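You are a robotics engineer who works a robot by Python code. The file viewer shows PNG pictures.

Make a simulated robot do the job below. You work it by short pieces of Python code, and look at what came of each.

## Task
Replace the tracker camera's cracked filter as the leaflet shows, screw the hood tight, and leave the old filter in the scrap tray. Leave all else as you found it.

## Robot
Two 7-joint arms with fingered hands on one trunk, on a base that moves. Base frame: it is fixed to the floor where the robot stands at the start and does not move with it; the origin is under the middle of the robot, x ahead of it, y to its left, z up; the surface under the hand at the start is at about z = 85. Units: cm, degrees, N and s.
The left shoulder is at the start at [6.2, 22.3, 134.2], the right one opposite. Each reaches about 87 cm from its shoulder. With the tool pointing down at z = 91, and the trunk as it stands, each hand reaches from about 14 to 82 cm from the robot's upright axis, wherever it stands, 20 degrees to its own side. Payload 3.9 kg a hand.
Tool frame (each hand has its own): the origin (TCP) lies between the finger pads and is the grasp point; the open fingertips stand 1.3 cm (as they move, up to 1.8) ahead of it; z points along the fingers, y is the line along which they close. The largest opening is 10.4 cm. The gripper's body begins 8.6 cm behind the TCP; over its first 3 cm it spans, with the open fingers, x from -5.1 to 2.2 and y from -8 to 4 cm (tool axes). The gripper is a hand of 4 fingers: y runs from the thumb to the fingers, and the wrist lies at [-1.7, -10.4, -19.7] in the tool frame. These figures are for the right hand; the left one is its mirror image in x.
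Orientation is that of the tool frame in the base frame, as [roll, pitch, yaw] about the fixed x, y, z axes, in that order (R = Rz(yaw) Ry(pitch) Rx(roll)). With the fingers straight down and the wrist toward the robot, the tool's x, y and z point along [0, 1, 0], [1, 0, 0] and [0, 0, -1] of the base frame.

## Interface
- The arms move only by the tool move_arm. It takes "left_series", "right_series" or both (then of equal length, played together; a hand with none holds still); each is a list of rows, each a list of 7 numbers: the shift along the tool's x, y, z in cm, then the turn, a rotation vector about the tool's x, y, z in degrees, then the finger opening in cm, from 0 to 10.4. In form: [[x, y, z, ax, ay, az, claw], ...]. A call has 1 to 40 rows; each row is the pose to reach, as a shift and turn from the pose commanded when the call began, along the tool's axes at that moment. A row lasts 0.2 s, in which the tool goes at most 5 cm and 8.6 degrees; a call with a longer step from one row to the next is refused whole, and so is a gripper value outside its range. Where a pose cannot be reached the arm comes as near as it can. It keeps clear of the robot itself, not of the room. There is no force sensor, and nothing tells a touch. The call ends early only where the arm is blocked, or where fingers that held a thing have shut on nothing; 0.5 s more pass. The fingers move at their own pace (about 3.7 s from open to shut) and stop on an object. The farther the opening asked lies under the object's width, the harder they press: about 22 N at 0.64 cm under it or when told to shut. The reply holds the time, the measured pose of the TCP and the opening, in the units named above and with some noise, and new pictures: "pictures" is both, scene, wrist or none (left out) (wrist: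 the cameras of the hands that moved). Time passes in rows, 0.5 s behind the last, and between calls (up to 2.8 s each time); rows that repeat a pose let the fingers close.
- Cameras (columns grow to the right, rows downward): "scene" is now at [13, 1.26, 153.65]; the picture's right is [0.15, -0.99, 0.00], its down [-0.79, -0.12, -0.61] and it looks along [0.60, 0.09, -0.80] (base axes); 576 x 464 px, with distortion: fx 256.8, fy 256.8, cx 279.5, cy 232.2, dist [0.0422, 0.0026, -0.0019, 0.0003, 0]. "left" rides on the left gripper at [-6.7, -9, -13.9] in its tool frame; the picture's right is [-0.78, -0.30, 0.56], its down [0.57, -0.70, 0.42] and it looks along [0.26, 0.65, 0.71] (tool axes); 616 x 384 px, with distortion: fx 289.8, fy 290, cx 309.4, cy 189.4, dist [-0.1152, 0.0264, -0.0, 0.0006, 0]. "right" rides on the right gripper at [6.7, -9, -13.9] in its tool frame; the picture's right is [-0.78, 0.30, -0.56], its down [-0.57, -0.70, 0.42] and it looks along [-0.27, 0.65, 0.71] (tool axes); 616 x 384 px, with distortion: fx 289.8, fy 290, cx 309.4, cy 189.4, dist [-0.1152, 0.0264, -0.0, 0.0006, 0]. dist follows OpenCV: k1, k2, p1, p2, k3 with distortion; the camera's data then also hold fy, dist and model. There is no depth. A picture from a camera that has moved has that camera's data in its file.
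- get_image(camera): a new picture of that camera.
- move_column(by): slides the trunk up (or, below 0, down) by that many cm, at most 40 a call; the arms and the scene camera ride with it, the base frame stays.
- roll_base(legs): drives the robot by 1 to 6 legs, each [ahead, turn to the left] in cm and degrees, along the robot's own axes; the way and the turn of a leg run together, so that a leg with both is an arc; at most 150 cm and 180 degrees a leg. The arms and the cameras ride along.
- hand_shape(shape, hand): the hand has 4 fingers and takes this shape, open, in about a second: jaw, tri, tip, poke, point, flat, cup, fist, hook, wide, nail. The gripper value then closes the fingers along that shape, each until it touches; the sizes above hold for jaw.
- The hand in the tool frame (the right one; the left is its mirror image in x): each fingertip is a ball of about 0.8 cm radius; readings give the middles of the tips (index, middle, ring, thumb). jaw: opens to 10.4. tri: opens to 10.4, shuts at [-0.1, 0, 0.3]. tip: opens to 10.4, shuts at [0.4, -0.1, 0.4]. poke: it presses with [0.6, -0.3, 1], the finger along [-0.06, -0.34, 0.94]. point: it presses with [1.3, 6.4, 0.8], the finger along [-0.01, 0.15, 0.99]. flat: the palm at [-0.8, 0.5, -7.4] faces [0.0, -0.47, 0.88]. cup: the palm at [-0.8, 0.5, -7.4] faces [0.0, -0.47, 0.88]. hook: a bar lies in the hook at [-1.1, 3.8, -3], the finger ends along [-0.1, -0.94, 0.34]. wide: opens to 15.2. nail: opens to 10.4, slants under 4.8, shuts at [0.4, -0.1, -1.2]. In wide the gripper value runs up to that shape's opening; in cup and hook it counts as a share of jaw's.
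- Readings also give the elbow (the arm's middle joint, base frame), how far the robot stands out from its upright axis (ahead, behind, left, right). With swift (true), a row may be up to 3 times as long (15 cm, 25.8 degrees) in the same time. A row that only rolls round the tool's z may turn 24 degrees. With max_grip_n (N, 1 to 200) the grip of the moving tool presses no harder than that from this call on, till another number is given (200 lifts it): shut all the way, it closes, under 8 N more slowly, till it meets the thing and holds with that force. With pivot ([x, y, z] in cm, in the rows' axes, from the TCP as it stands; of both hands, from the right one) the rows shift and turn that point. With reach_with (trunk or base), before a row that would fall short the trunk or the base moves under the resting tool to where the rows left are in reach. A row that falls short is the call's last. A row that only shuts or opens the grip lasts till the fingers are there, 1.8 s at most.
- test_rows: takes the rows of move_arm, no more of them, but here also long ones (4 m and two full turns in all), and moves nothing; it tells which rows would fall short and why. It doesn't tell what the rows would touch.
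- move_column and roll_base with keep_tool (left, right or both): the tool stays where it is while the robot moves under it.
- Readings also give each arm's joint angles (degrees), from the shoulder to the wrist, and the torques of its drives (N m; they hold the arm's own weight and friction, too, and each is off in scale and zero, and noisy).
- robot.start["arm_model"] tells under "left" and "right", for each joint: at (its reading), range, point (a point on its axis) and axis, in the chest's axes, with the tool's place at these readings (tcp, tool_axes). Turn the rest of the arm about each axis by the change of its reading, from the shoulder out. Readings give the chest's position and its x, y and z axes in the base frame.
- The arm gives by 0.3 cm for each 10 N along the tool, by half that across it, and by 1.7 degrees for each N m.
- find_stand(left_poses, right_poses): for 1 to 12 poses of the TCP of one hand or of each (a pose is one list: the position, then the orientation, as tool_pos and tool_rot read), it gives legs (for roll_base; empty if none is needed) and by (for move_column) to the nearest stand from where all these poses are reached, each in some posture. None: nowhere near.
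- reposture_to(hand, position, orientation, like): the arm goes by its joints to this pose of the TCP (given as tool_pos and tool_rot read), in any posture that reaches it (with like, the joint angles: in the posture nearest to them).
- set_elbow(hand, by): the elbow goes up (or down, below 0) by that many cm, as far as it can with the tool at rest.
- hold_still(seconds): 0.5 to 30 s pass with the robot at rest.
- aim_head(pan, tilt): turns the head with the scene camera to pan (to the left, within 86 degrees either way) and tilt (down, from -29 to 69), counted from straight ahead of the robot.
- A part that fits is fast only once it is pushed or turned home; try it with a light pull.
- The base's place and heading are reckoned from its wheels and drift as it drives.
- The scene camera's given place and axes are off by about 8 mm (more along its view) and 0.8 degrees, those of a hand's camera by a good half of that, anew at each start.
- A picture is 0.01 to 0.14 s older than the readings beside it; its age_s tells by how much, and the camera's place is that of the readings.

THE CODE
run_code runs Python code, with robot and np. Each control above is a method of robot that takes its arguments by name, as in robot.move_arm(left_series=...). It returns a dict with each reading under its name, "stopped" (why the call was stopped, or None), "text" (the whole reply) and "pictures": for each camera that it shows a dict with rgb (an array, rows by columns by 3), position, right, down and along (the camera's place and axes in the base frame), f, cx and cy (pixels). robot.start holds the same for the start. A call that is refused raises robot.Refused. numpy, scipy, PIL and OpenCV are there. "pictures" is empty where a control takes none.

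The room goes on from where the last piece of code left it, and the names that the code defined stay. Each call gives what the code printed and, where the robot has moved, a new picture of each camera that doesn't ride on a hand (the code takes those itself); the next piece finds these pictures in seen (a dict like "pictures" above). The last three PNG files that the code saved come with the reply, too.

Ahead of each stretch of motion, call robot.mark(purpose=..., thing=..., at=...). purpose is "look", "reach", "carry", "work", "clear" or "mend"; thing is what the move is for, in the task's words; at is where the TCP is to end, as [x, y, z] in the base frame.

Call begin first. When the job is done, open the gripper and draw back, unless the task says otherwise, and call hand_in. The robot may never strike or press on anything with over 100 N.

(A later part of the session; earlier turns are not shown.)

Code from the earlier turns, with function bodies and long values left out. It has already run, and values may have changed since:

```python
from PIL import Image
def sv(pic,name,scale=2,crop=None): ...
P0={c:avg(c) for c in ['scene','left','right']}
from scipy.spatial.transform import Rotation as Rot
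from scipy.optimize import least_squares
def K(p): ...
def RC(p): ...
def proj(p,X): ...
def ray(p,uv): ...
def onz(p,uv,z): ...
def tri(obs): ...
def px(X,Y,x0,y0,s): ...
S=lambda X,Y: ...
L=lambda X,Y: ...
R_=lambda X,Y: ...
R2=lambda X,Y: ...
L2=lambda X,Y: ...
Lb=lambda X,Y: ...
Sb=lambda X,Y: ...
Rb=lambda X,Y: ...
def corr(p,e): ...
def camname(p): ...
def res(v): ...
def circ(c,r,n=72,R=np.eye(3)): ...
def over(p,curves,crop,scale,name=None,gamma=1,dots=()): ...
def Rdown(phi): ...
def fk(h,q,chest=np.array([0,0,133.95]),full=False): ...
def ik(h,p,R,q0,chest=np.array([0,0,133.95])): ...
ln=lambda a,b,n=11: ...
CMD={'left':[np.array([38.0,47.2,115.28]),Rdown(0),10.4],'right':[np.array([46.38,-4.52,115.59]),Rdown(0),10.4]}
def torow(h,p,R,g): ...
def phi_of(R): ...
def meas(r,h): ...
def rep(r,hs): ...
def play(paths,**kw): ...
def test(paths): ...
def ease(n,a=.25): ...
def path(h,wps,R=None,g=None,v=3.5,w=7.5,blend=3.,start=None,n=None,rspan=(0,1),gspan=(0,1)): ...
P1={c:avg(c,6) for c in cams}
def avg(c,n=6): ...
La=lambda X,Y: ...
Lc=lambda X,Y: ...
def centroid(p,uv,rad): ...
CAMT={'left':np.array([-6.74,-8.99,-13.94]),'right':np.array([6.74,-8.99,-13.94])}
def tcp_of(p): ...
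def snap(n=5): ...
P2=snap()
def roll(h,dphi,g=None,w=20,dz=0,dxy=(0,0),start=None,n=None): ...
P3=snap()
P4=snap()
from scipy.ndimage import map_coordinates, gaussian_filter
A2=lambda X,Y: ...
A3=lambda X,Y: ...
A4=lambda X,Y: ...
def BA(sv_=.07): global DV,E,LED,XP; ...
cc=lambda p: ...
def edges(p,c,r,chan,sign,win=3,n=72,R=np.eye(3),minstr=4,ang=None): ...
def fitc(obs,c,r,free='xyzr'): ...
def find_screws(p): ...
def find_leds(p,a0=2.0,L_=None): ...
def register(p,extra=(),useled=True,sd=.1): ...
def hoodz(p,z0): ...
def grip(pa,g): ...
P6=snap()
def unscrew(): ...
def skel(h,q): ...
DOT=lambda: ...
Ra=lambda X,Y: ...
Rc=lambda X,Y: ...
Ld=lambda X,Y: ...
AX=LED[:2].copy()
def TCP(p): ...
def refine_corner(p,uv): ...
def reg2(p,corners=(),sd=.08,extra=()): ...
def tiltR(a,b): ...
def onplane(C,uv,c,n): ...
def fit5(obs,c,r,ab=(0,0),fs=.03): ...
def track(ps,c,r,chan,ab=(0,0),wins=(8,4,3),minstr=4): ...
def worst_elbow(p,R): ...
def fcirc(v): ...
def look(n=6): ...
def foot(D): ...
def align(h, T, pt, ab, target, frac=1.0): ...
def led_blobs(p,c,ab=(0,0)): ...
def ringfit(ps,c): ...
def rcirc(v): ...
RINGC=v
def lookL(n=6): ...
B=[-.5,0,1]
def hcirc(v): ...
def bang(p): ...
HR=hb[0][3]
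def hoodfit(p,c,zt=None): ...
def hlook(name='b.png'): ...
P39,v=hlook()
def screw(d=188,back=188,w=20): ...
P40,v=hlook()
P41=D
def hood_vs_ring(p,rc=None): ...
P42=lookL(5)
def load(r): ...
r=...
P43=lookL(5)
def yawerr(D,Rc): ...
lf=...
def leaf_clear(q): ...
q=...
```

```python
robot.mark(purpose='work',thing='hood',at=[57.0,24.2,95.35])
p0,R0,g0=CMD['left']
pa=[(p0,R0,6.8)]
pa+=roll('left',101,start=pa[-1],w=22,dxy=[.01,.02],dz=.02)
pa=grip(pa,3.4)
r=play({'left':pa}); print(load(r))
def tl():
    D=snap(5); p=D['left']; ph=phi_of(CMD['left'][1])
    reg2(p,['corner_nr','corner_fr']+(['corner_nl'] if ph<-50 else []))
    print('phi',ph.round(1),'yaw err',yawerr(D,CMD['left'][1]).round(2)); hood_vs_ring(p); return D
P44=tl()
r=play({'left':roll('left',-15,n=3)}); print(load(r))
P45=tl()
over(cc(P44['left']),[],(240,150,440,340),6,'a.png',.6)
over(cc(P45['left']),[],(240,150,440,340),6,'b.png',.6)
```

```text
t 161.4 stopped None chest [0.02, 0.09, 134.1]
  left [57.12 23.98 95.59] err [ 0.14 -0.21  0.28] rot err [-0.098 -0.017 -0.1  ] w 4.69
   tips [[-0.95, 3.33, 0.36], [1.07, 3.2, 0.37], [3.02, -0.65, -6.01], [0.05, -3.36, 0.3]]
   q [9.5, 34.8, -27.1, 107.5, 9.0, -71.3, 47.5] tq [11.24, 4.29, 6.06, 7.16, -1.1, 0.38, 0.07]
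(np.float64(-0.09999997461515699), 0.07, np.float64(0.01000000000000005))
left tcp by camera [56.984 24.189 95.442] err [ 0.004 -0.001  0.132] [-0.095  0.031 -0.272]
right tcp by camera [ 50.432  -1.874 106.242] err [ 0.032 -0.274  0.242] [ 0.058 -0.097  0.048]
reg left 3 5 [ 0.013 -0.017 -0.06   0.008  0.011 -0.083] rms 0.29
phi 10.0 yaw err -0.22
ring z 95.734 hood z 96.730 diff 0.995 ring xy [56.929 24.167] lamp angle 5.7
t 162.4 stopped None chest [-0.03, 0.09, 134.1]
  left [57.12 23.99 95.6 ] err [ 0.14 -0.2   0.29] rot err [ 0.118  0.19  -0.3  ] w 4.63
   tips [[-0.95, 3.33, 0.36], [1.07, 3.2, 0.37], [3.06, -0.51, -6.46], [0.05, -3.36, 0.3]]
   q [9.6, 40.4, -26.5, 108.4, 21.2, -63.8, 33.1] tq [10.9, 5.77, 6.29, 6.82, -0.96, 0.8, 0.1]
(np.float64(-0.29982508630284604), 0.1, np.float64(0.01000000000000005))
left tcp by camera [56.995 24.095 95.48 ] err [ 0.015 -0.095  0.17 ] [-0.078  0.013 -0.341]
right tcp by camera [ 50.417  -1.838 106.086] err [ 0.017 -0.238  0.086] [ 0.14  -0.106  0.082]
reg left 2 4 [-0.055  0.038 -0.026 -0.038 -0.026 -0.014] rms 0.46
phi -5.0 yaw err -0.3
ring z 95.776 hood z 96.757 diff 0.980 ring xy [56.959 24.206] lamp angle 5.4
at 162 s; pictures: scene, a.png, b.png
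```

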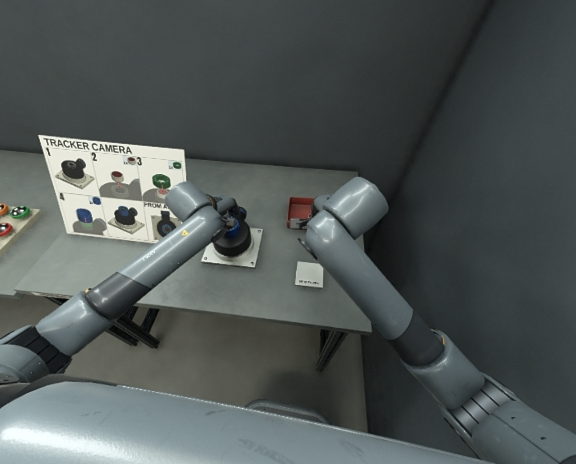

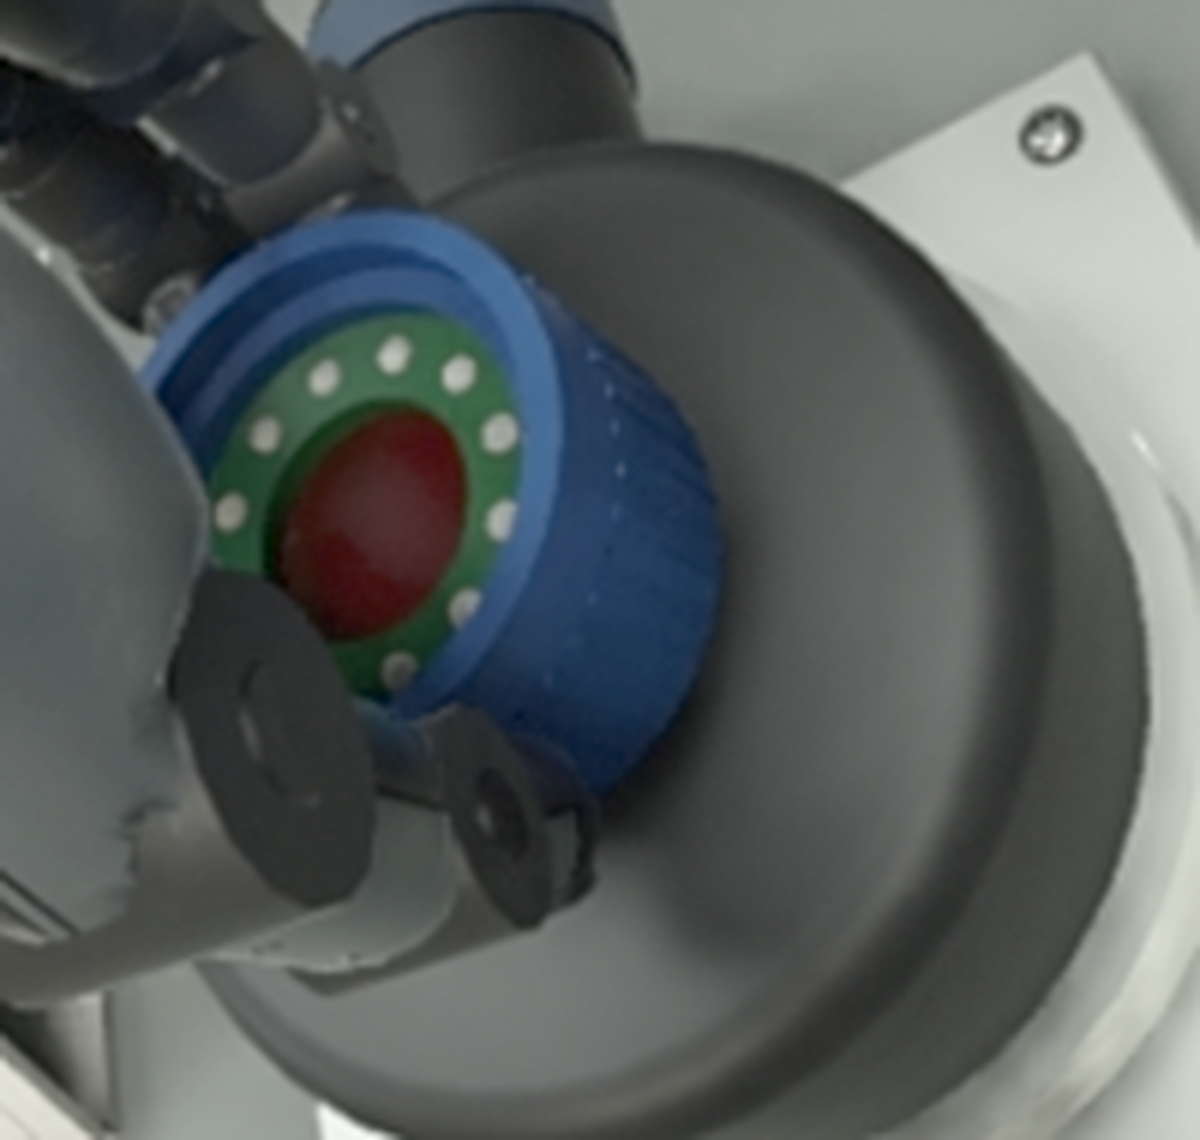

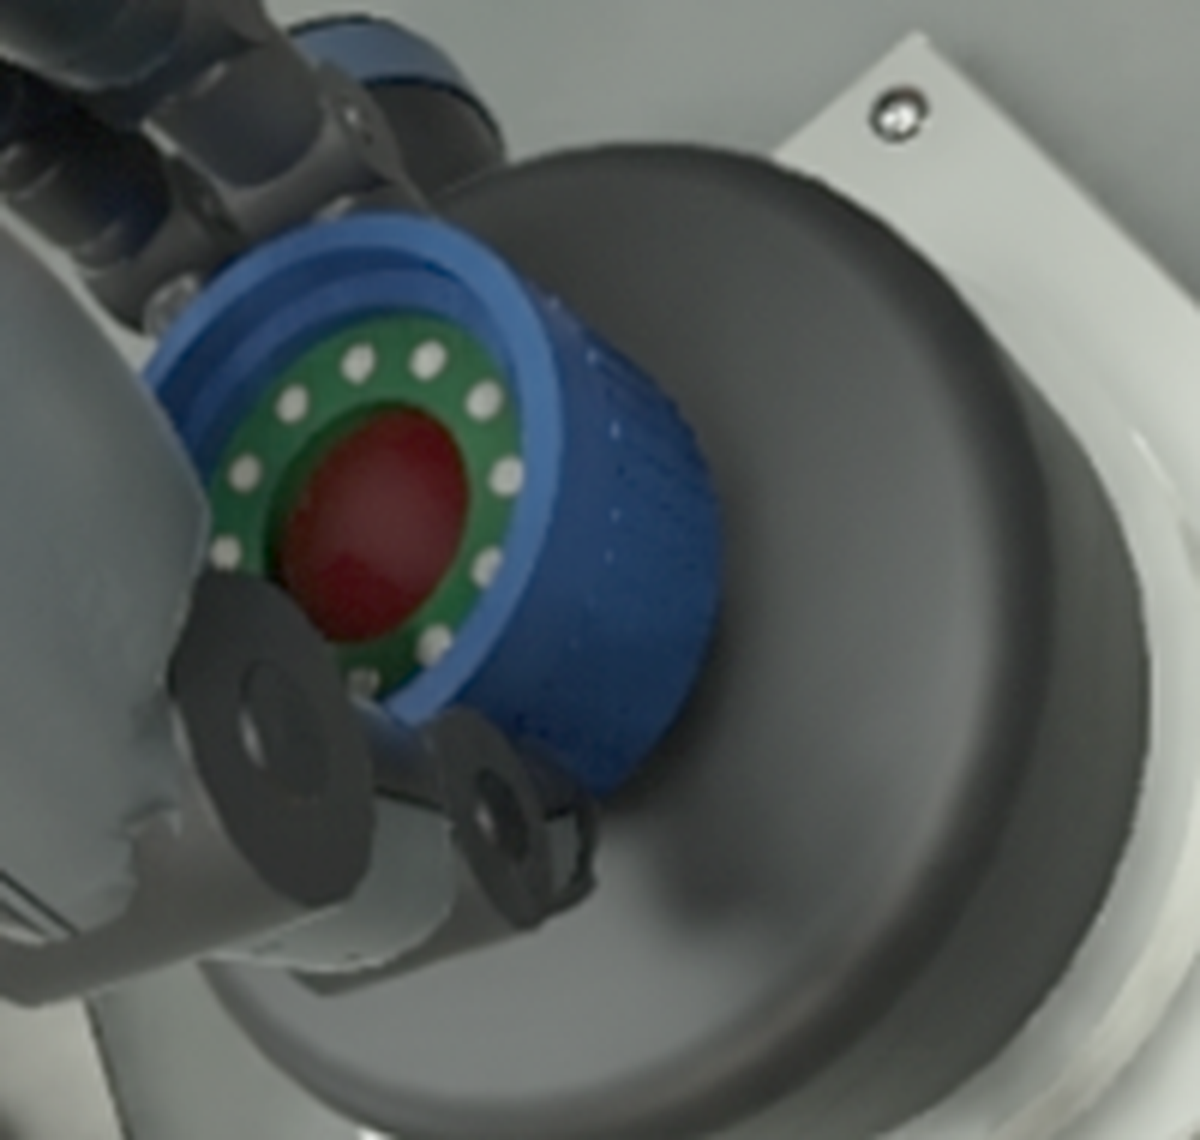

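```python
PS=[]
for i in range(4):
    r=play({'left':roll('left',-19,n=2)}); l=load(r); print('load',np.round(l,2))
    D=tl(); PS.append(D)
    if r['stopped'] or yawerr(D,CMD['left'][1])>0.15 or l[1]<-0.1 or abs(l[2])>.35: break
ims=[over(cc(D['left']),[],(250,170,380,320),5,None,.55) for D in [P45]+PS]
W_=Image.new('RGB',(650*min(3,len(ims)),750))
for i,im in enumerate(ims[-3:]): W_.paste(im,(650*i,0))
W_.save('a.png')
```

```text
t 163.2 stopped None chest [-0.03, 0.1, 134.1]
  left [57.1  24.   95.59] err [ 0.12 -0.19  0.28] rot err [-0.223 -0.01  -0.2  ] w 4.63
   tips [[-0.95, 3.33, 0.36], [1.07, 3.2, 0.37], [3.06, -0.51, -6.46], [0.05, -3.36, 0.3]]
   q [11.8, 47.4, -26.7, 107.3, 40.6, -56.5, 12.0] tq [11.8, 6.15, 7.26, 6.13, -0.76, 0.83, 0.18]
load [-0.2   0.18  0.01]
left tcp by camera [56.925 24.143 95.371] err [-0.055 -0.047  0.061] [-0.334  0.079 -0.24 ]
right tcp by camera [ 50.438  -1.871 106.088] err [ 0.038 -0.271  0.088] [ 0.125 -0.112  0.085]
reg left 1 3 [-0.089 -0.047 -0.079  0.032 -0.023 -0.   ] rms 0.3
phi -24.0 yaw err -0.25
ring z 95.775 hood z 96.733 diff 0.958 ring xy [56.957 24.195] lamp angle 5.2
t 164.0 stopped None chest [-0.08, 0.04, 134.01]
  left [57.11 24.01 95.59] err [ 0.13 -0.18  0.28] rot err [ 0.081 -0.351 -0.501] w 4.62
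   tips [[-1.0, 3.21, 0.4], [1.07, 3.2, 0.37], [3.05, -0.44, -6.46], [0.05, -3.36, 0.3]]
   q [16.8, 52.3, -28.3, 103.6, 61.4, -54.6, -13.1] tq [12.92, 6.2, 7.65, 6.12, -0.25, 0.97, 0.24]
load [-0.5   0.24 -0.01]
left tcp by camera [57.097 24.059 95.422] err [ 0.117 -0.131  0.112] [ 0.073 -0.378 -0.29 ]
right tcp by camera [ 50.43   -1.834 106.081] err [ 0.03  -0.234  0.081] [ 0.102 -0.115  0.098]
reg left 1 2 [ 0.079  0.047 -0.084 -0.015  0.04   0.007] rms 0.29
phi -43.0 yaw err -0.3
ring z 95.713 hood z 96.654 diff 0.941 ring xy [56.872 24.163] lamp angle 4.6
t 165.0 stopped None chest [-0.11, 0.04, 134.01]
  left [57.13 24.02 95.59] err [ 0.15 -0.17  0.28] rot err [-0.047  0.088 -0.4  ] w 4.62
   tips [[-1.0, 3.21, 0.4], [1.07, 3.2, 0.37], [3.05, -0.44, -6.46], [0.05, -3.36, 0.3]]
   q [23.3, 52.7, -29.3, 96.0, 79.4, -60.9, -39.1] tq [13.6, 7.15, 7.66, 5.62, 0.05, 0.71, 0.09]
load [-0.4   0.09 -0.01]
left tcp by camera [56.826 24.003 95.443] err [-0.154 -0.187  0.133] [-0.118  0.039 -0.306]
right tcp by camera [ 50.41   -1.839 106.093] err [ 0.01  -0.239  0.093] [ 0.1   -0.122  0.078]
reg left 2 3 [-0.165  0.1   -0.024 -0.018 -0.019  0.114] rms 0.22
phi -62.0 yaw err -0.37
ring z 95.793 hood z 96.741 diff 0.948 ring xy [56.959 24.167] lamp angle 3.8
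t 165.8 stopped None chest [0.08, 0.06, 133.99]
  left [57.14 24.03 95.59] err [ 0.16 -0.16  0.28] rot err [-0.167 -0.228 -0.3  ] w 4.58
   tips [[-1.0, 3.21, 0.4], [1.07, 3.2, 0.37], [3.05, -0.44, -6.46], [-0.06, -3.39, 0.27]]
   q [29.7, 50.3, -30.4, 87.1, 89.4, -71.5, -61.3] tq [14.02, 6.56, 6.36, 5.48, 0.64, -0.08, 0.19]
load [-0.3   0.19  0.1 ]
left tcp by camera [57.024 24.179 95.357] err [ 0.044 -0.011  0.047] [-0.159 -0.319 -0.197]
right tcp by camera [ 50.443  -1.869 105.958] err [ 0.043 -0.269 -0.042] [ 0.09  -0.148  0.034]
reg left 2 4 [ 0.003 -0.108 -0.03  -0.02  -0.034 -0.234] rms 0.29
phi -81.0 yaw err -0.0
ring z 95.710 hood z 96.645 diff 0.935 ring xy [56.901 24.216] lamp angle 3.1
at 166 s; pictures: scene, a.png
```

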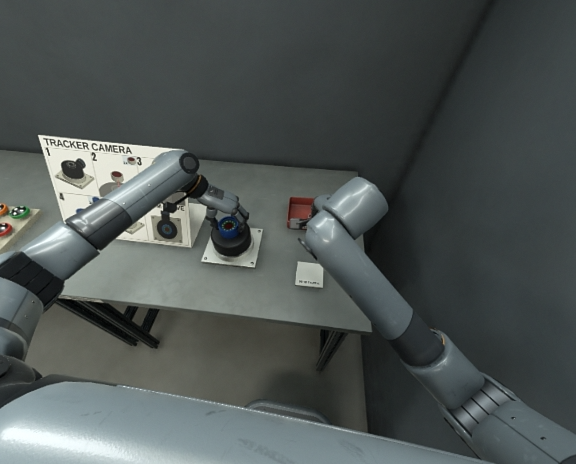

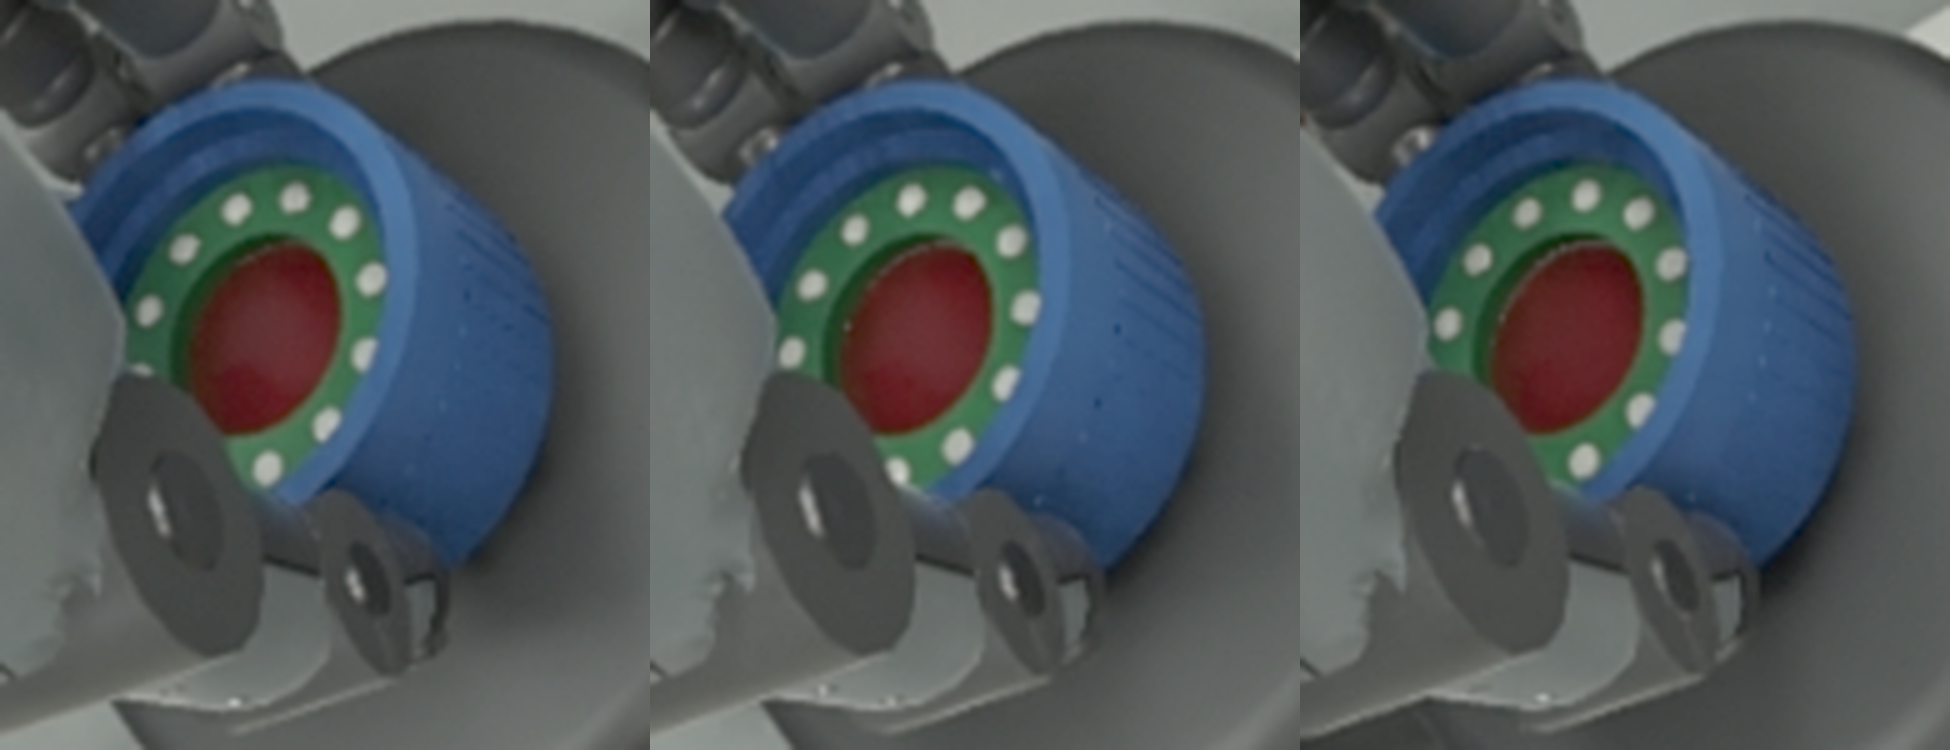

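```python
GB=[0,1,-1]
def lipobs(p,z):
    a=bang(p)+180; return (p,edges(p,[*AX,z],2.1,GB,-1,ang=(a-85,a+85),n=60,win=4,minstr=3))
o=[lipobs(p,95.7) for p in (P0['left'],P0['right'],P1['left'],P2['left'])]
print('lip at start',fitc(o,[*AX,95.7],2.1,'zr'))
o=[lipobs(D['left'],95.7) for D in (P6,)]+[lipobs(P4['left'],95.7)]
print('lip after 190',fitc(o,[*AX,95.7],2.1,'zr'))
# hood height against the fixed camera body's rim, in the same picture
def lampc(D,rc):
    p=D['left']; e=led_blobs(p,rc); return fitc([(p,e)],[rc[0],rc[1],95.73],1.745,'xy')[0][:2]
for n,D in [('start',P2),('-25',P3),('-190',P6),('188',P39),('376',P40),('940',P41),('1065',P42),('1129',P43),('1129',P44),('1144',P45)]+list(zip(['1163','1182','1201','1220'],PS)):
    p=D['left']; e=edges(p,[*AX,96.8],2.9,B,-1,win=5); g=edges(p,[*AX,93.38+({'188':.37,'376':.3}.get(n,0))],HR,B,-1,ang=(bang(p)-5,bang(p)+75),n=30,minstr=2,win=4)
    q=D['right']; s=''
    if n not in('start','-25','-190'):
        reg2(q,['corner_nr','corner_fr']); a=bang(q); h=edges(q,[*AX,96.8],2.9,B,-1,ang=(a+95,a+265),n=50,win=4,minstr=3)
        if len(h): s=fitc([(q,h)],[*AX,96.8],2.9,'z')
    print(n,'top',fitc([(p,e)],[*AX,96.8],2.9,'z')[0][2].round(3),'bottom',fitc([(p,g)],[*AX,93.4],HR,'z')[0][2].round(3),'right cam',s)
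ims=[over(cc(D['right']),[],(30,0,150,110),6,None,.6) for D in [P39,P43,PS[-1]]]
W_=Image.new('RGB',(720*3,660))
for i,im in enumerate(ims): W_.paste(im,(720*i,0))
W_.save('a.png')
```

```text
lip at start (array([56.979, 24.187, 95.835,  2.179]), np.float64(0.019), 214)
lip after 190 (array([56.979, 24.187, 95.743,  2.255]), np.float64(0.021), 51)
start top 96.739 bottom 93.376 right cam 
-25 top 96.747 bottom 93.366 right cam 
-190 top 96.847 bottom 93.507 right cam 
reg right 2 4 [ 0.021  0.051 -0.029 -0.009  0.007 -0.017] rms 0.17
188 top 97.115 bottom 93.729 right cam (array([56.979, 24.187, 97.111,  2.9  ]), np.float64(0.028), 17)
reg right 2 4 [ 0.034  0.064  0.047 -0.024  0.029 -0.029] rms 0.07
376 top 97.039 bottom 93.666 right cam (array([56.979, 24.187, 97.105,  2.9  ]), np.float64(0.027), 18)
reg right 2 4 [ 0.032  0.067  0.046 -0.019  0.025 -0.036] rms 0.1
940 top 96.859 bottom 93.467 right cam (array([56.979, 24.187, 96.845,  2.9  ]), np.float64(0.109), 28)
reg right 2 4 [ 0.051  0.066  0.029 -0.006  0.032 -0.039] rms 0.17
1065 top 96.717 bottom 93.35 right cam (array([56.979, 24.187, 96.962,  2.9  ]), np.float64(0.04), 32)
reg right 2 4 [ 0.03   0.067  0.046 -0.015  0.024 -0.039] rms 0.11
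1129 top 96.702 bottom 93.351 right cam (array([56.979, 24.187, 96.775,  2.9  ]), np.float64(0.035), 24)
reg right 2 4 [ 0.03   0.063  0.06  -0.016  0.025 -0.04 ] rms 0.12
1129 top 96.73 bottom 93.359 right cam (array([56.979, 24.187, 96.833,  2.9  ]), np.float64(0.014), 24)
reg right 2 4 [ 0.101  0.053  0.011 -0.018  0.057 -0.011] rms 0.14
1144 top 96.757 bottom 93.412 right cam (array([56.979, 24.187, 96.933,  2.9  ]), np.float64(0.061), 29)
reg right 2 4 [ 0.09   0.044  0.019  0.006  0.046 -0.03 ] rms 0.16
1163 top 96.734 bottom 93.373 right cam (array([56.979, 24.187, 96.903,  2.9  ]), np.float64(0.074), 34)
reg right 2 4 [ 0.093  0.044  0.019 -0.002  0.05  -0.023] rms 0.17
1182 top 96.653 bottom 93.246 right cam (array([56.979, 24.187, 96.848,  2.9  ]), np.float64(0.05), 33)
reg right 2 4 [ 0.101  0.048  0.006  0.     0.05  -0.022] rms 0.13
1201 top 96.741 bottom 93.356 right cam (array([56.979, 24.187, 96.854,  2.9  ]), np.float64(0.068), 46)
reg right 2 4 [ 0.079 -0.019 -0.026  0.025  0.037  0.016] rms 0.17
1220 top 96.645 bottom 93.262 right cam (array([56.979, 24.187, 96.851,  2.9  ]), np.float64(0.076), 32)
at 166 s; pictures: none, as the robot has not moved
```

```python
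def shift(a,b,box):
    x0,y0,x1,y1=box; yy,xx=np.mgrid[y0:y1,x0:x1].astype(float)
    A=[gaussian_filter(np.asarray(a['rgb'])[:,:,k].astype(float),.7) for k in range(3)]; Bq=[gaussian_filter(np.asarray(b['rgb'])[:,:,k].astype(float),.7) for k in range(3)]
    def f(v): return np.concatenate([(v[1]*map_coordinates(Bq[k],[yy+v[0],xx],order=3)+v[2]-A[k][y0:y1,x0:x1]).ravel() for k in range(3)])
    return least_squares(f,[0,1,0]).x[0]
C=cc(P43['right']); k_=(proj(C,[*AX,96.7])-proj(C,[*AX,97.7]))[0][1]; print('px per cm',k_)
def hz(D):
    a=P43['right']; b=D['right']; s0=shift(a,b,(80,132,100,146)); return np.round([-(shift(a,b,bx)-s0)/k_ for bx in [(72,8,86,20),(74,50,88,60),(74,76,88,88)]],3),s0.round(2)
for n,D in [('188',P39),('376',P40),('940',P41),('1065',P42),('1129',P43)]+list(zip(['1182','1201','1220'],PS[1:])): print(n,hz(D),'by pitch',round((1129-int(n))/360*.15,3))
ims=[over(cc(D['right']),[],(40,0,140,150),5,None,.6) for D in [P39,P43,PS[-1]]]
W_=Image.new('RGB',(500*3,750))
for i,im in enumerate(ims): W_.paste(im,(500*i,0))
W_.save('d.png')
```

```text
px per cm 8.456034132697226
188 (array([0.27 , 0.341, 0.333]), np.float64(-0.41)) by pitch 0.392
376 (array([0.232, 0.252, 0.262]), np.float64(-0.3)) by pitch 0.314
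940 (array([-0.06 ,  0.059,  0.063]), np.float64(-0.06)) by pitch 0.079
1065 (array([0.051, 0.065, 0.016]), np.float64(0.11)) by pitch 0.027
1129 (array([-0., -0., -0.]), np.float64(0.0)) by pitch 0.0
1182 (array([-0.004,  0.021, -0.013]), np.float64(-0.43)) by pitch -0.022
1201 (array([-0.029, -0.009, -0.014]), np.float64(-0.46)) by pitch -0.03
1220 (array([-0.021, -0.041, -0.019]), np.float64(-0.22)) by pitch -0.038
at 166 s; pictures: d.png
```

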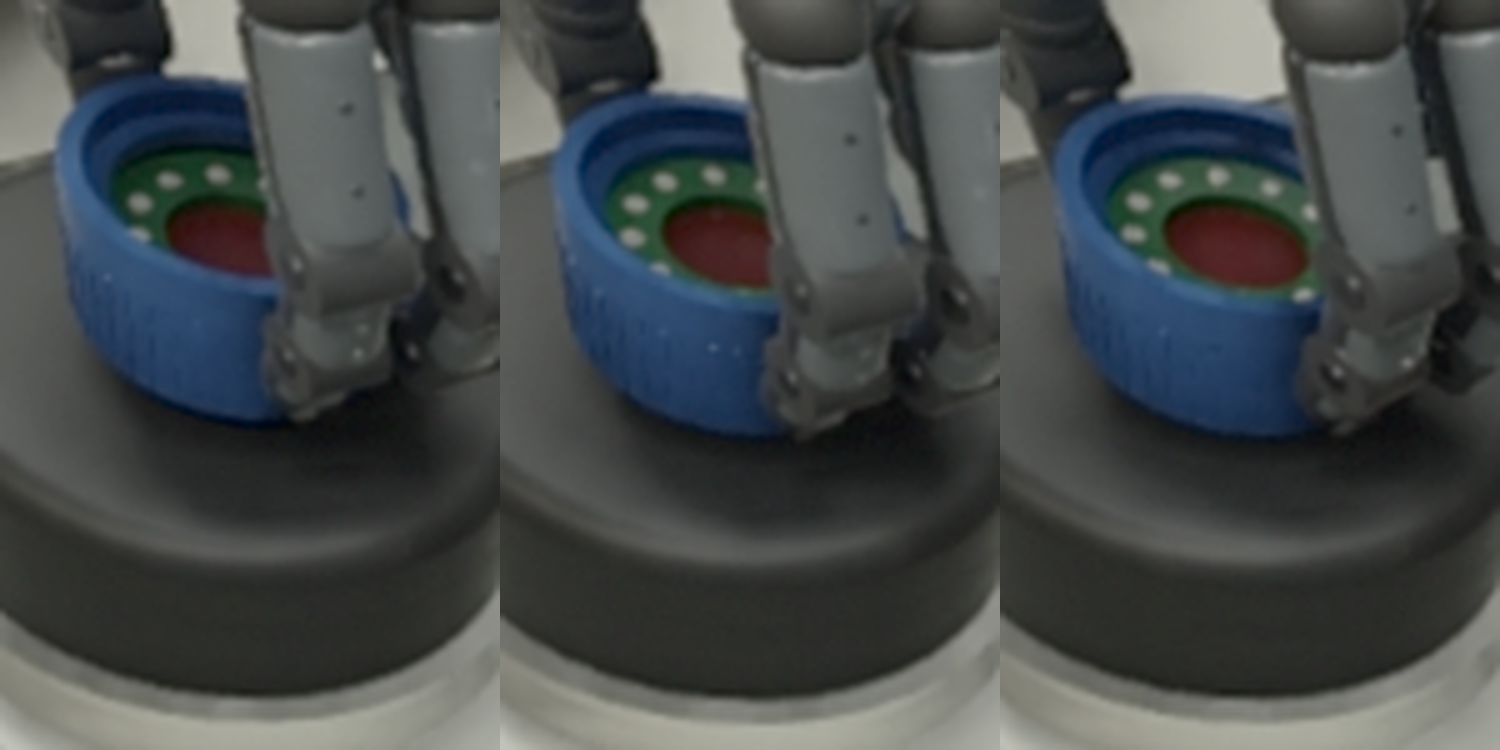

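```python
robot.mark(purpose='work',thing='hood',at=[57.0,24.2,95.3])
p0,R0,g0=CMD['left']
pa=[(p0,R0,6.8)]
pa+=roll('left',141,start=pa[-1],w=22,dz=-.04)
pa=grip(pa,3.4)
r=play({'left':pa}); print(np.round(load(r),2))
PT=[tl()]; TOT=1220
for i in range(3):
    r=play({'left':roll('left',-26,n=3)}); l=load(r); TOT+=26; print(TOT,'load',np.round(l,2))
    D=tl(); PT.append(D)
    if r['stopped'] or yawerr(D,CMD['left'][1])>0.15 or l[1]<-0.12 or abs(l[2])>.3: break
def strip(Ds,name='d.png'):
    ims=[over(cc(D['left']),[],(250,170,380,320),3.8,None,.55) for D in Ds]
    W_=Image.new('RGB',(494*len(ims),570))
    for i,im in enumerate(ims): W_.paste(im,(494*i,0))
    W_.save(name)
strip(PT[-3:])
```

```text
t 170.1 stopped None chest [0.06, 0.04, 133.98]
  left [56.93 24.15 95.45] err [-0.05 -0.04  0.18] rot err [-0.064 -0.31  -0.3  ] w 4.65
   tips [[-1.0, 3.21, 0.4], [1.07, 3.2, 0.37], [3.03, -0.73, -5.97], [0.02, -3.45, 0.32]]
   q [17.5, 17.8, -27.7, 93.5, -13.5, -99.1, 86.4] tq [12.94, 1.98, 3.56, 7.41, -1.32, -0.03, 0.1]
[-0.3   0.1   0.02]
left tcp by camera [57.075 24.153 95.344] err [ 0.095 -0.037  0.073] [-0.046 -0.34  -0.38 ]
right tcp by camera [ 50.43   -1.832 105.954] err [ 0.03  -0.232 -0.046] [ 0.112 -0.135  0.043]
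reg left 1 2 [-0.069  0.012  0.009 -0.003 -0.019  0.006] rms 0.24
phi 60.0 yaw err -0.37
ring z 95.703 hood z 96.655 diff 0.952 ring xy [56.974 24.154] lamp angle 3.3
t 171.2 stopped None chest [-0.06, 0.16, 134.13]
  left [56.95 24.28 95.25] err [-0.03  0.09 -0.02] rot err [ 0.03  -0.222  0.5  ] w 4.61
   tips [[-1.0, 3.21, 0.4], [1.05, 3.16, 0.44], [2.99, -0.53, -6.42], [-0.27, -3.39, 0.32]]
   q [12.5, 27.0, -29.0, 102.5, -4.8, -85.0, 68.8] tq [11.74, 1.33, 3.7, 8.21, -0.82, 0.97, -0.08]
1246 load [ 0.5  -0.08  0.3 ]
left tcp by camera [56.954 24.216 95.341] err [-0.026  0.026  0.071] [ 0.008 -0.307  0.455]
right tcp by camera [ 50.407  -1.813 105.949] err [ 0.007 -0.213 -0.051] [ 0.082 -0.15   0.078]
reg left 2 3 [-0.099 -0.02  -0.003  0.033  0.001  0.042] rms 0.18
phi 34.0 yaw err 0.41
ring z 95.743 hood z 96.707 diff 0.964 ring xy [56.963 24.186] lamp angle 1.9
at 171 s; pictures: scene, d.png
```

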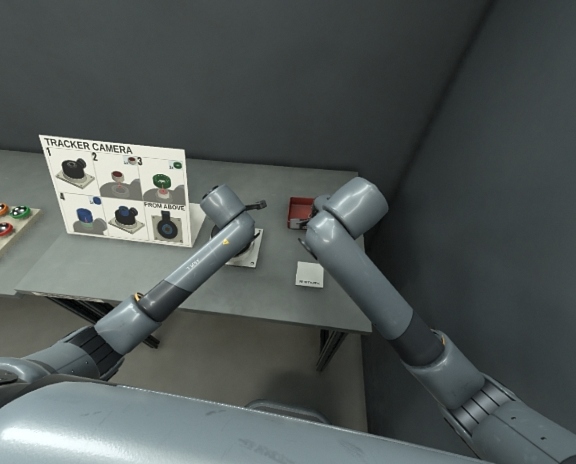

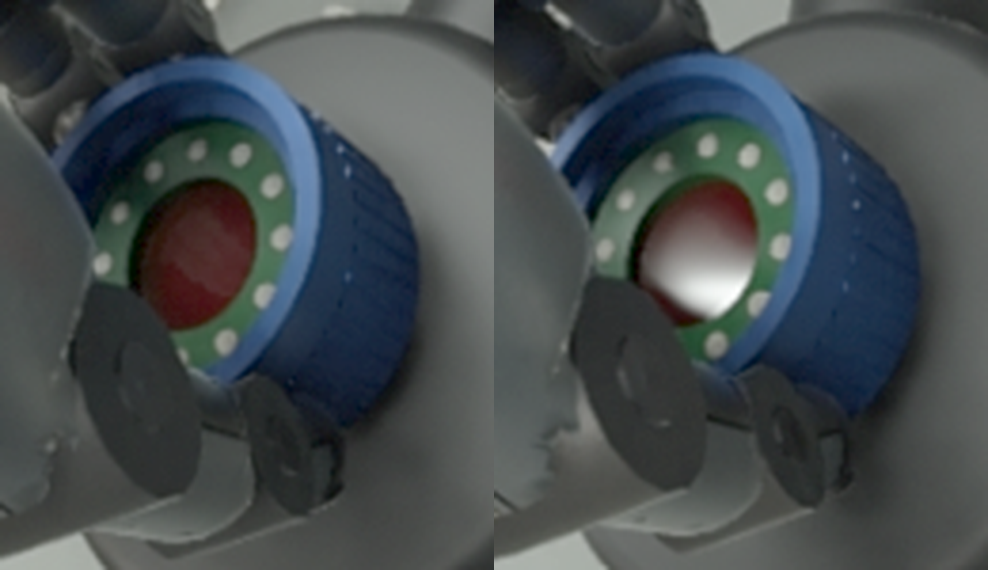

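```python
r=play({'left':roll('left',-11,n=3)}); l=load(r); TOT+=11; print(TOT,'load',np.round(l,2))
D=tl(); PT.append(D)
strip(PT[-3:])
def ribs(D):
    p=D['left']; C=cc(p); T,R=TCP(p); v=fitc([(p,edges(p,[*AX,96.7],2.9,B,-1,win=4))],[*AX,96.68],2.9,'xy')[0]
    a=np.arange(bang(p)-5,bang(p)+60,.2); zs=np.arange(95.6,93.3,-.02)
    X=np.stack([v[0]+2.88*np.cos(np.radians(a))[None]+0*zs[:,None],v[1]+2.88*np.sin(np.radians(a))[None]+0*zs[:,None],zs[:,None]+0*a[None]],-1)
    uv=proj(C,X.reshape(-1,3)); g=map_coordinates(np.asarray(p['rgb']).astype(float).mean(2),[uv[:,1],uv[:,0]],order=3).reshape(len(zs),-1)
    g=g-gaussian_filter(g,20); return np.clip(128+g*18,0,255).astype(np.uint8)
Image.fromarray(np.vstack([ribs(D) for D in PT])).resize((1000,1050)).save('e.png')
```

```text
t 172.2 stopped None chest [0.04, 0.0, 134.16]
  left [56.97 24.27 95.23] err [-0.01  0.08 -0.04] rot err [-0.013 -0.223  0.6  ] w 4.54
   tips [[-1.0, 3.21, 0.4], [1.05, 3.16, 0.44], [3.06, -0.37, -6.59], [-0.16, -3.42, 0.34]]
   q [10.9, 30.7, -28.5, 105.2, 0.4, -78.8, 60.1] tq [11.61, 2.74, 4.12, 8.96, -0.84, 1.15, -0.23]
1257 load [ 0.6  -0.23  0.19]
left tcp by camera [56.897 24.261 95.333] err [-0.083  0.071  0.063] [ 0.071 -0.212  0.683]
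right tcp by camera [ 50.469  -1.866 105.925] err [ 0.069 -0.266 -0.075] [ 0.094 -0.131  0.043]
reg left 3 5 [-0.037 -0.083 -0.043  0.007 -0.008 -0.056] rms 0.36
phi 23.0 yaw err 0.72
ring z 95.715 hood z 96.691 diff 0.977 ring xy [56.92  24.169] lamp angle 2.0
at 172 s; pictures: scene, d.png, e.png
```

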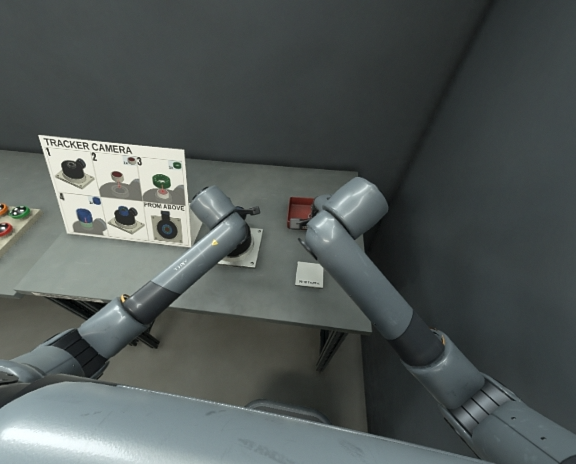

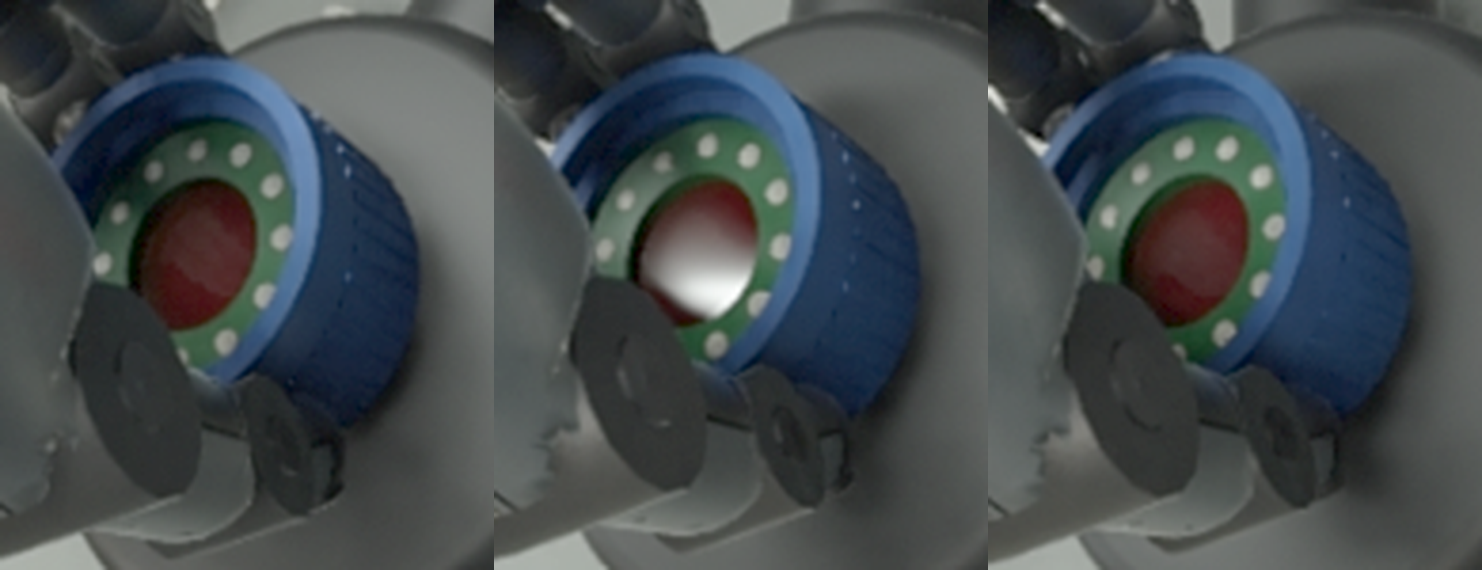

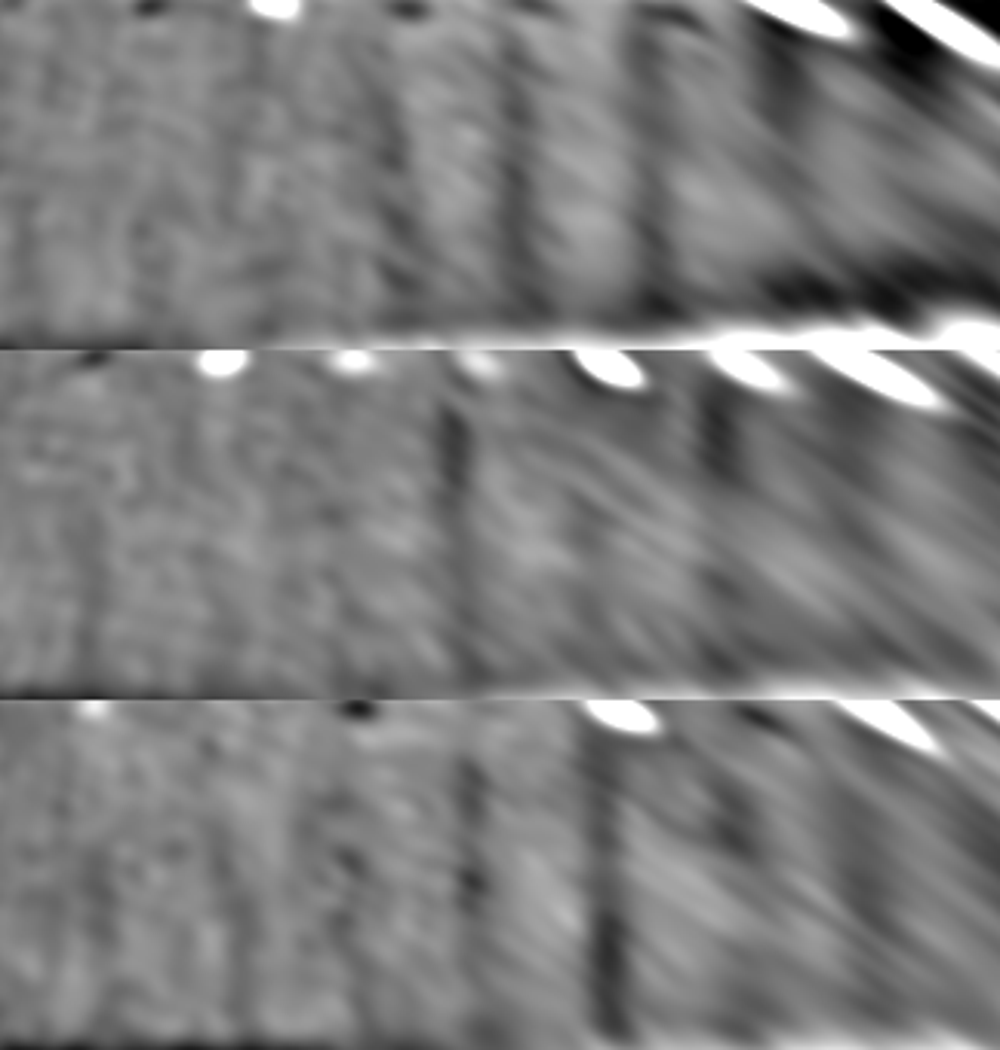

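```python
r=play({'left':roll('left',-4,n=1)}); l=load(r); TOT+=4; print(TOT,'load',np.round(l,2))
D=tl(); PT.append(D)
strip(PT[-3:])
Image.fromarray(np.vstack([ribs(D) for D in PT[-3:]])).resize((1000,1050)).save('e.png')
```

```text
t 172.7 stopped None chest [0.06, 0.02, 134.16]
  left [56.96 24.24 95.24] err [-0.02  0.05 -0.03] rot err [ 0.067 -0.189  1.   ] w 4.54
   tips [[-1.0, 3.21, 0.4], [1.05, 3.16, 0.44], [3.06, -0.37, -6.59], [-0.16, -3.42, 0.34]]
   q [10.5, 32.0, -28.3, 105.9, 2.4, -76.7, 57.2] tq [11.27, 2.39, 4.01, 8.78, -0.86, 0.89, -0.3]
1261 load [ 1.   -0.3   0.19]
left tcp by camera [56.978 24.267 95.426] err [-0.002  0.077  0.156] [ 0.15  -0.198  1.015]
right tcp by camera [ 50.37   -1.703 106.186] err [-0.03  -0.103  0.186] [ 0.126 -0.041  0.071]
reg left 3 5 [ 0.033 -0.01  -0.034 -0.013  0.014 -0.019] rms 0.29
phi 19.0 yaw err 1.03
ring z 95.727 hood z 96.698 diff 0.971 ring xy [56.938 24.16 ] lamp angle 1.6
Traceback (most recent call last):
  File "code70", line 5, in <module>
    Image.fromarray(np.vstack([ribs(D) for D in PT[-3:]])).resize((1000,1050)).save('e.png')
                    ~~~~~~~~~^^^^^^^^^^^^^^^^^^^^^^^^^^^^
ValueError: all the input array dimensions except for the concatenation axis must match exactly, but along dimension 1, the array at index 0 has size 325 and the array at index 2 has size 326
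at 173 s; pictures: scene, d.png
```

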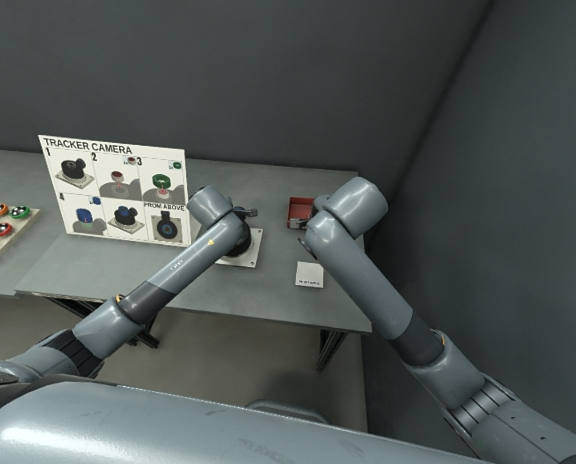

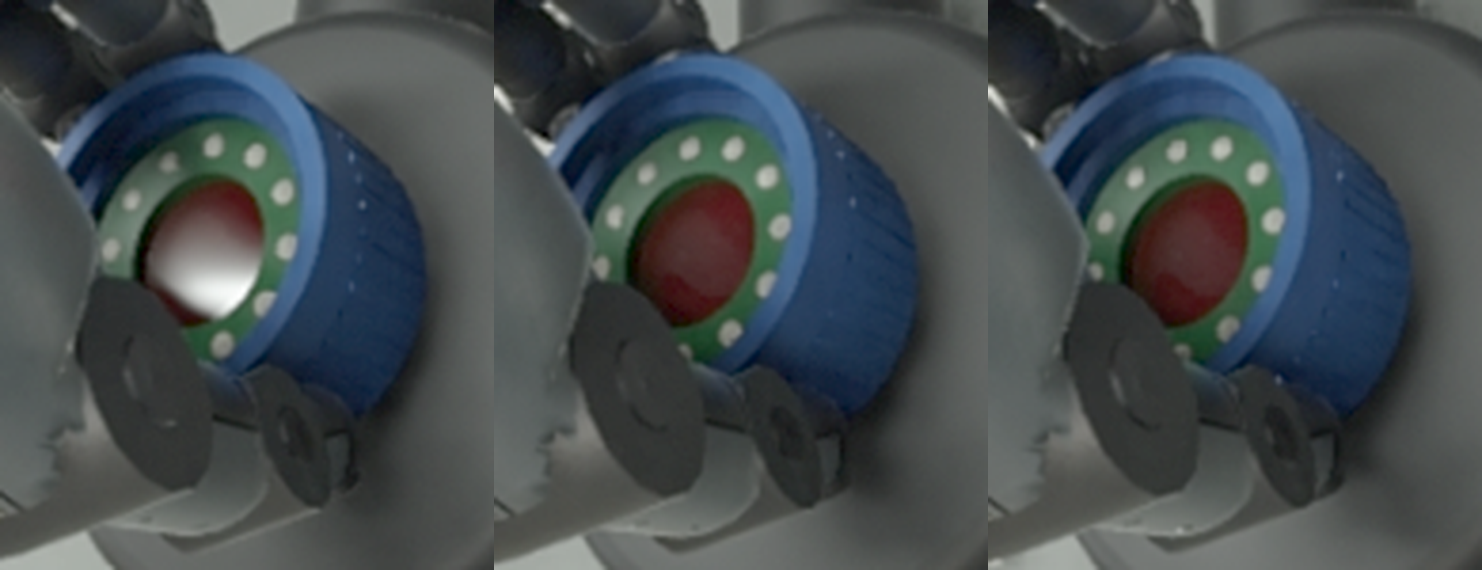

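```python
Image.fromarray(np.vstack([ribs(D)[:,:325] for D in PT[-3:]])).resize((1000,1050)).save('e.png')
```

```text
at 173 s; pictures: e.png
```

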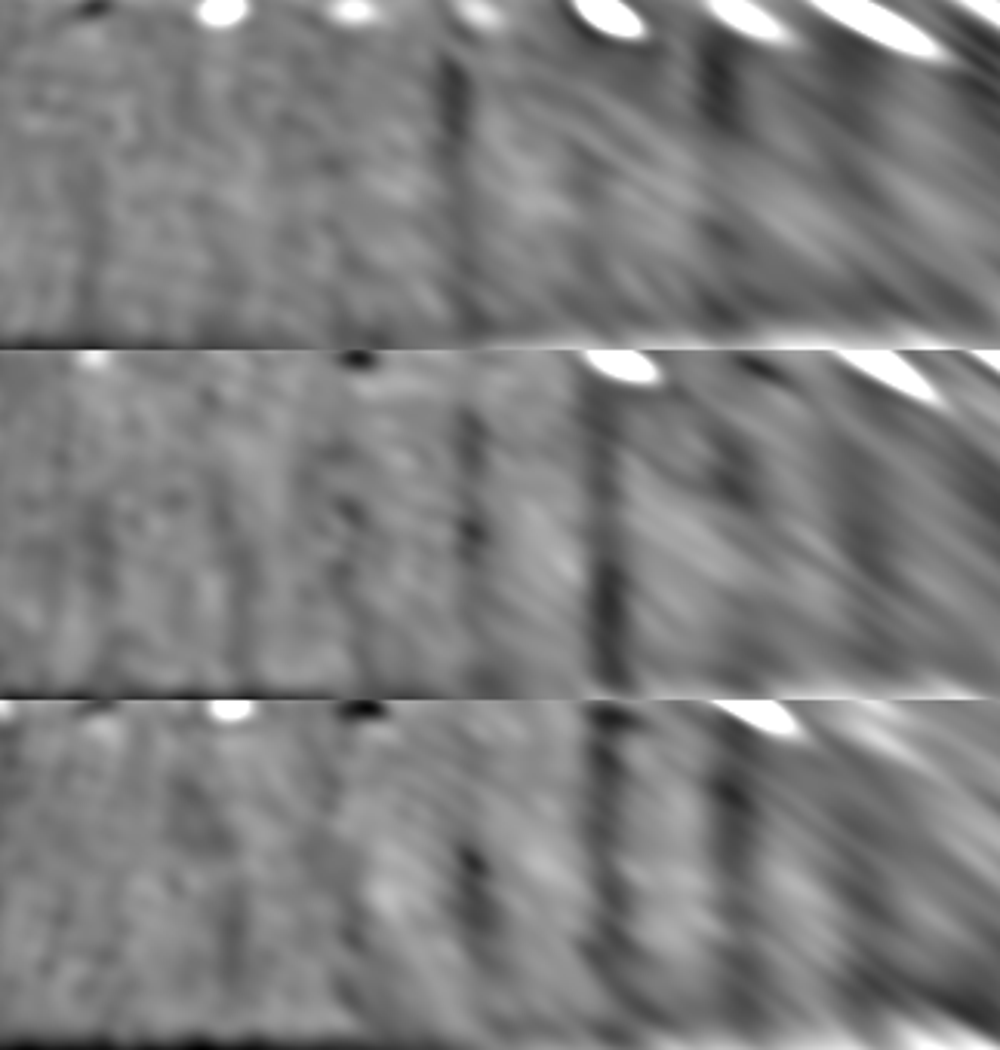

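```python
r=play({'left':roll('left',-12.4,n=3)}); l=load(r); TOT+=12.4; print(TOT,'load',np.round(l,2))
D=tl(); PT.append(D)
strip(PT[-3:])
Image.fromarray(np.vstack([ribs(D)[:,:325] for D in PT[-3:]])).resize((1000,1050)).save('e.png')
```

```text
t 173.8 stopped None chest [0.02, -0.02, 134.16]
  left [56.95 24.25 95.23] err [-0.03  0.06 -0.04] rot err [ 0.223 -0.173  1.2  ] w 4.54
   tips [[-1.0, 3.21, 0.4], [1.05, 3.16, 0.44], [3.06, -0.37, -6.59], [0.18, -3.29, 0.27]]
   q [9.7, 37.2, -28.3, 107.8, 10.7, -69.4, 47.4] tq [10.25, 3.62, 4.83, 8.5, -0.46, 0.95, -0.14]
1273.4 load [ 1.2  -0.14 -0.15]
left tcp by camera [56.999 24.212 95.33 ] err [0.019 0.022 0.06 ] [ 0.162 -0.336  1.086]
right tcp by camera [ 50.342  -1.728 106.185] err [-0.058 -0.128  0.185] [ 0.144 -0.046  0.075]
reg left 2 4 [-0.047 -0.02  -0.052 -0.011 -0.019 -0.022] rms 0.38
phi 6.6 yaw err 1.12
ring z 95.754 hood z 96.723 diff 0.969 ring xy [56.956 24.166] lamp angle 1.7
at 174 s; pictures: scene, d.png, e.png
```

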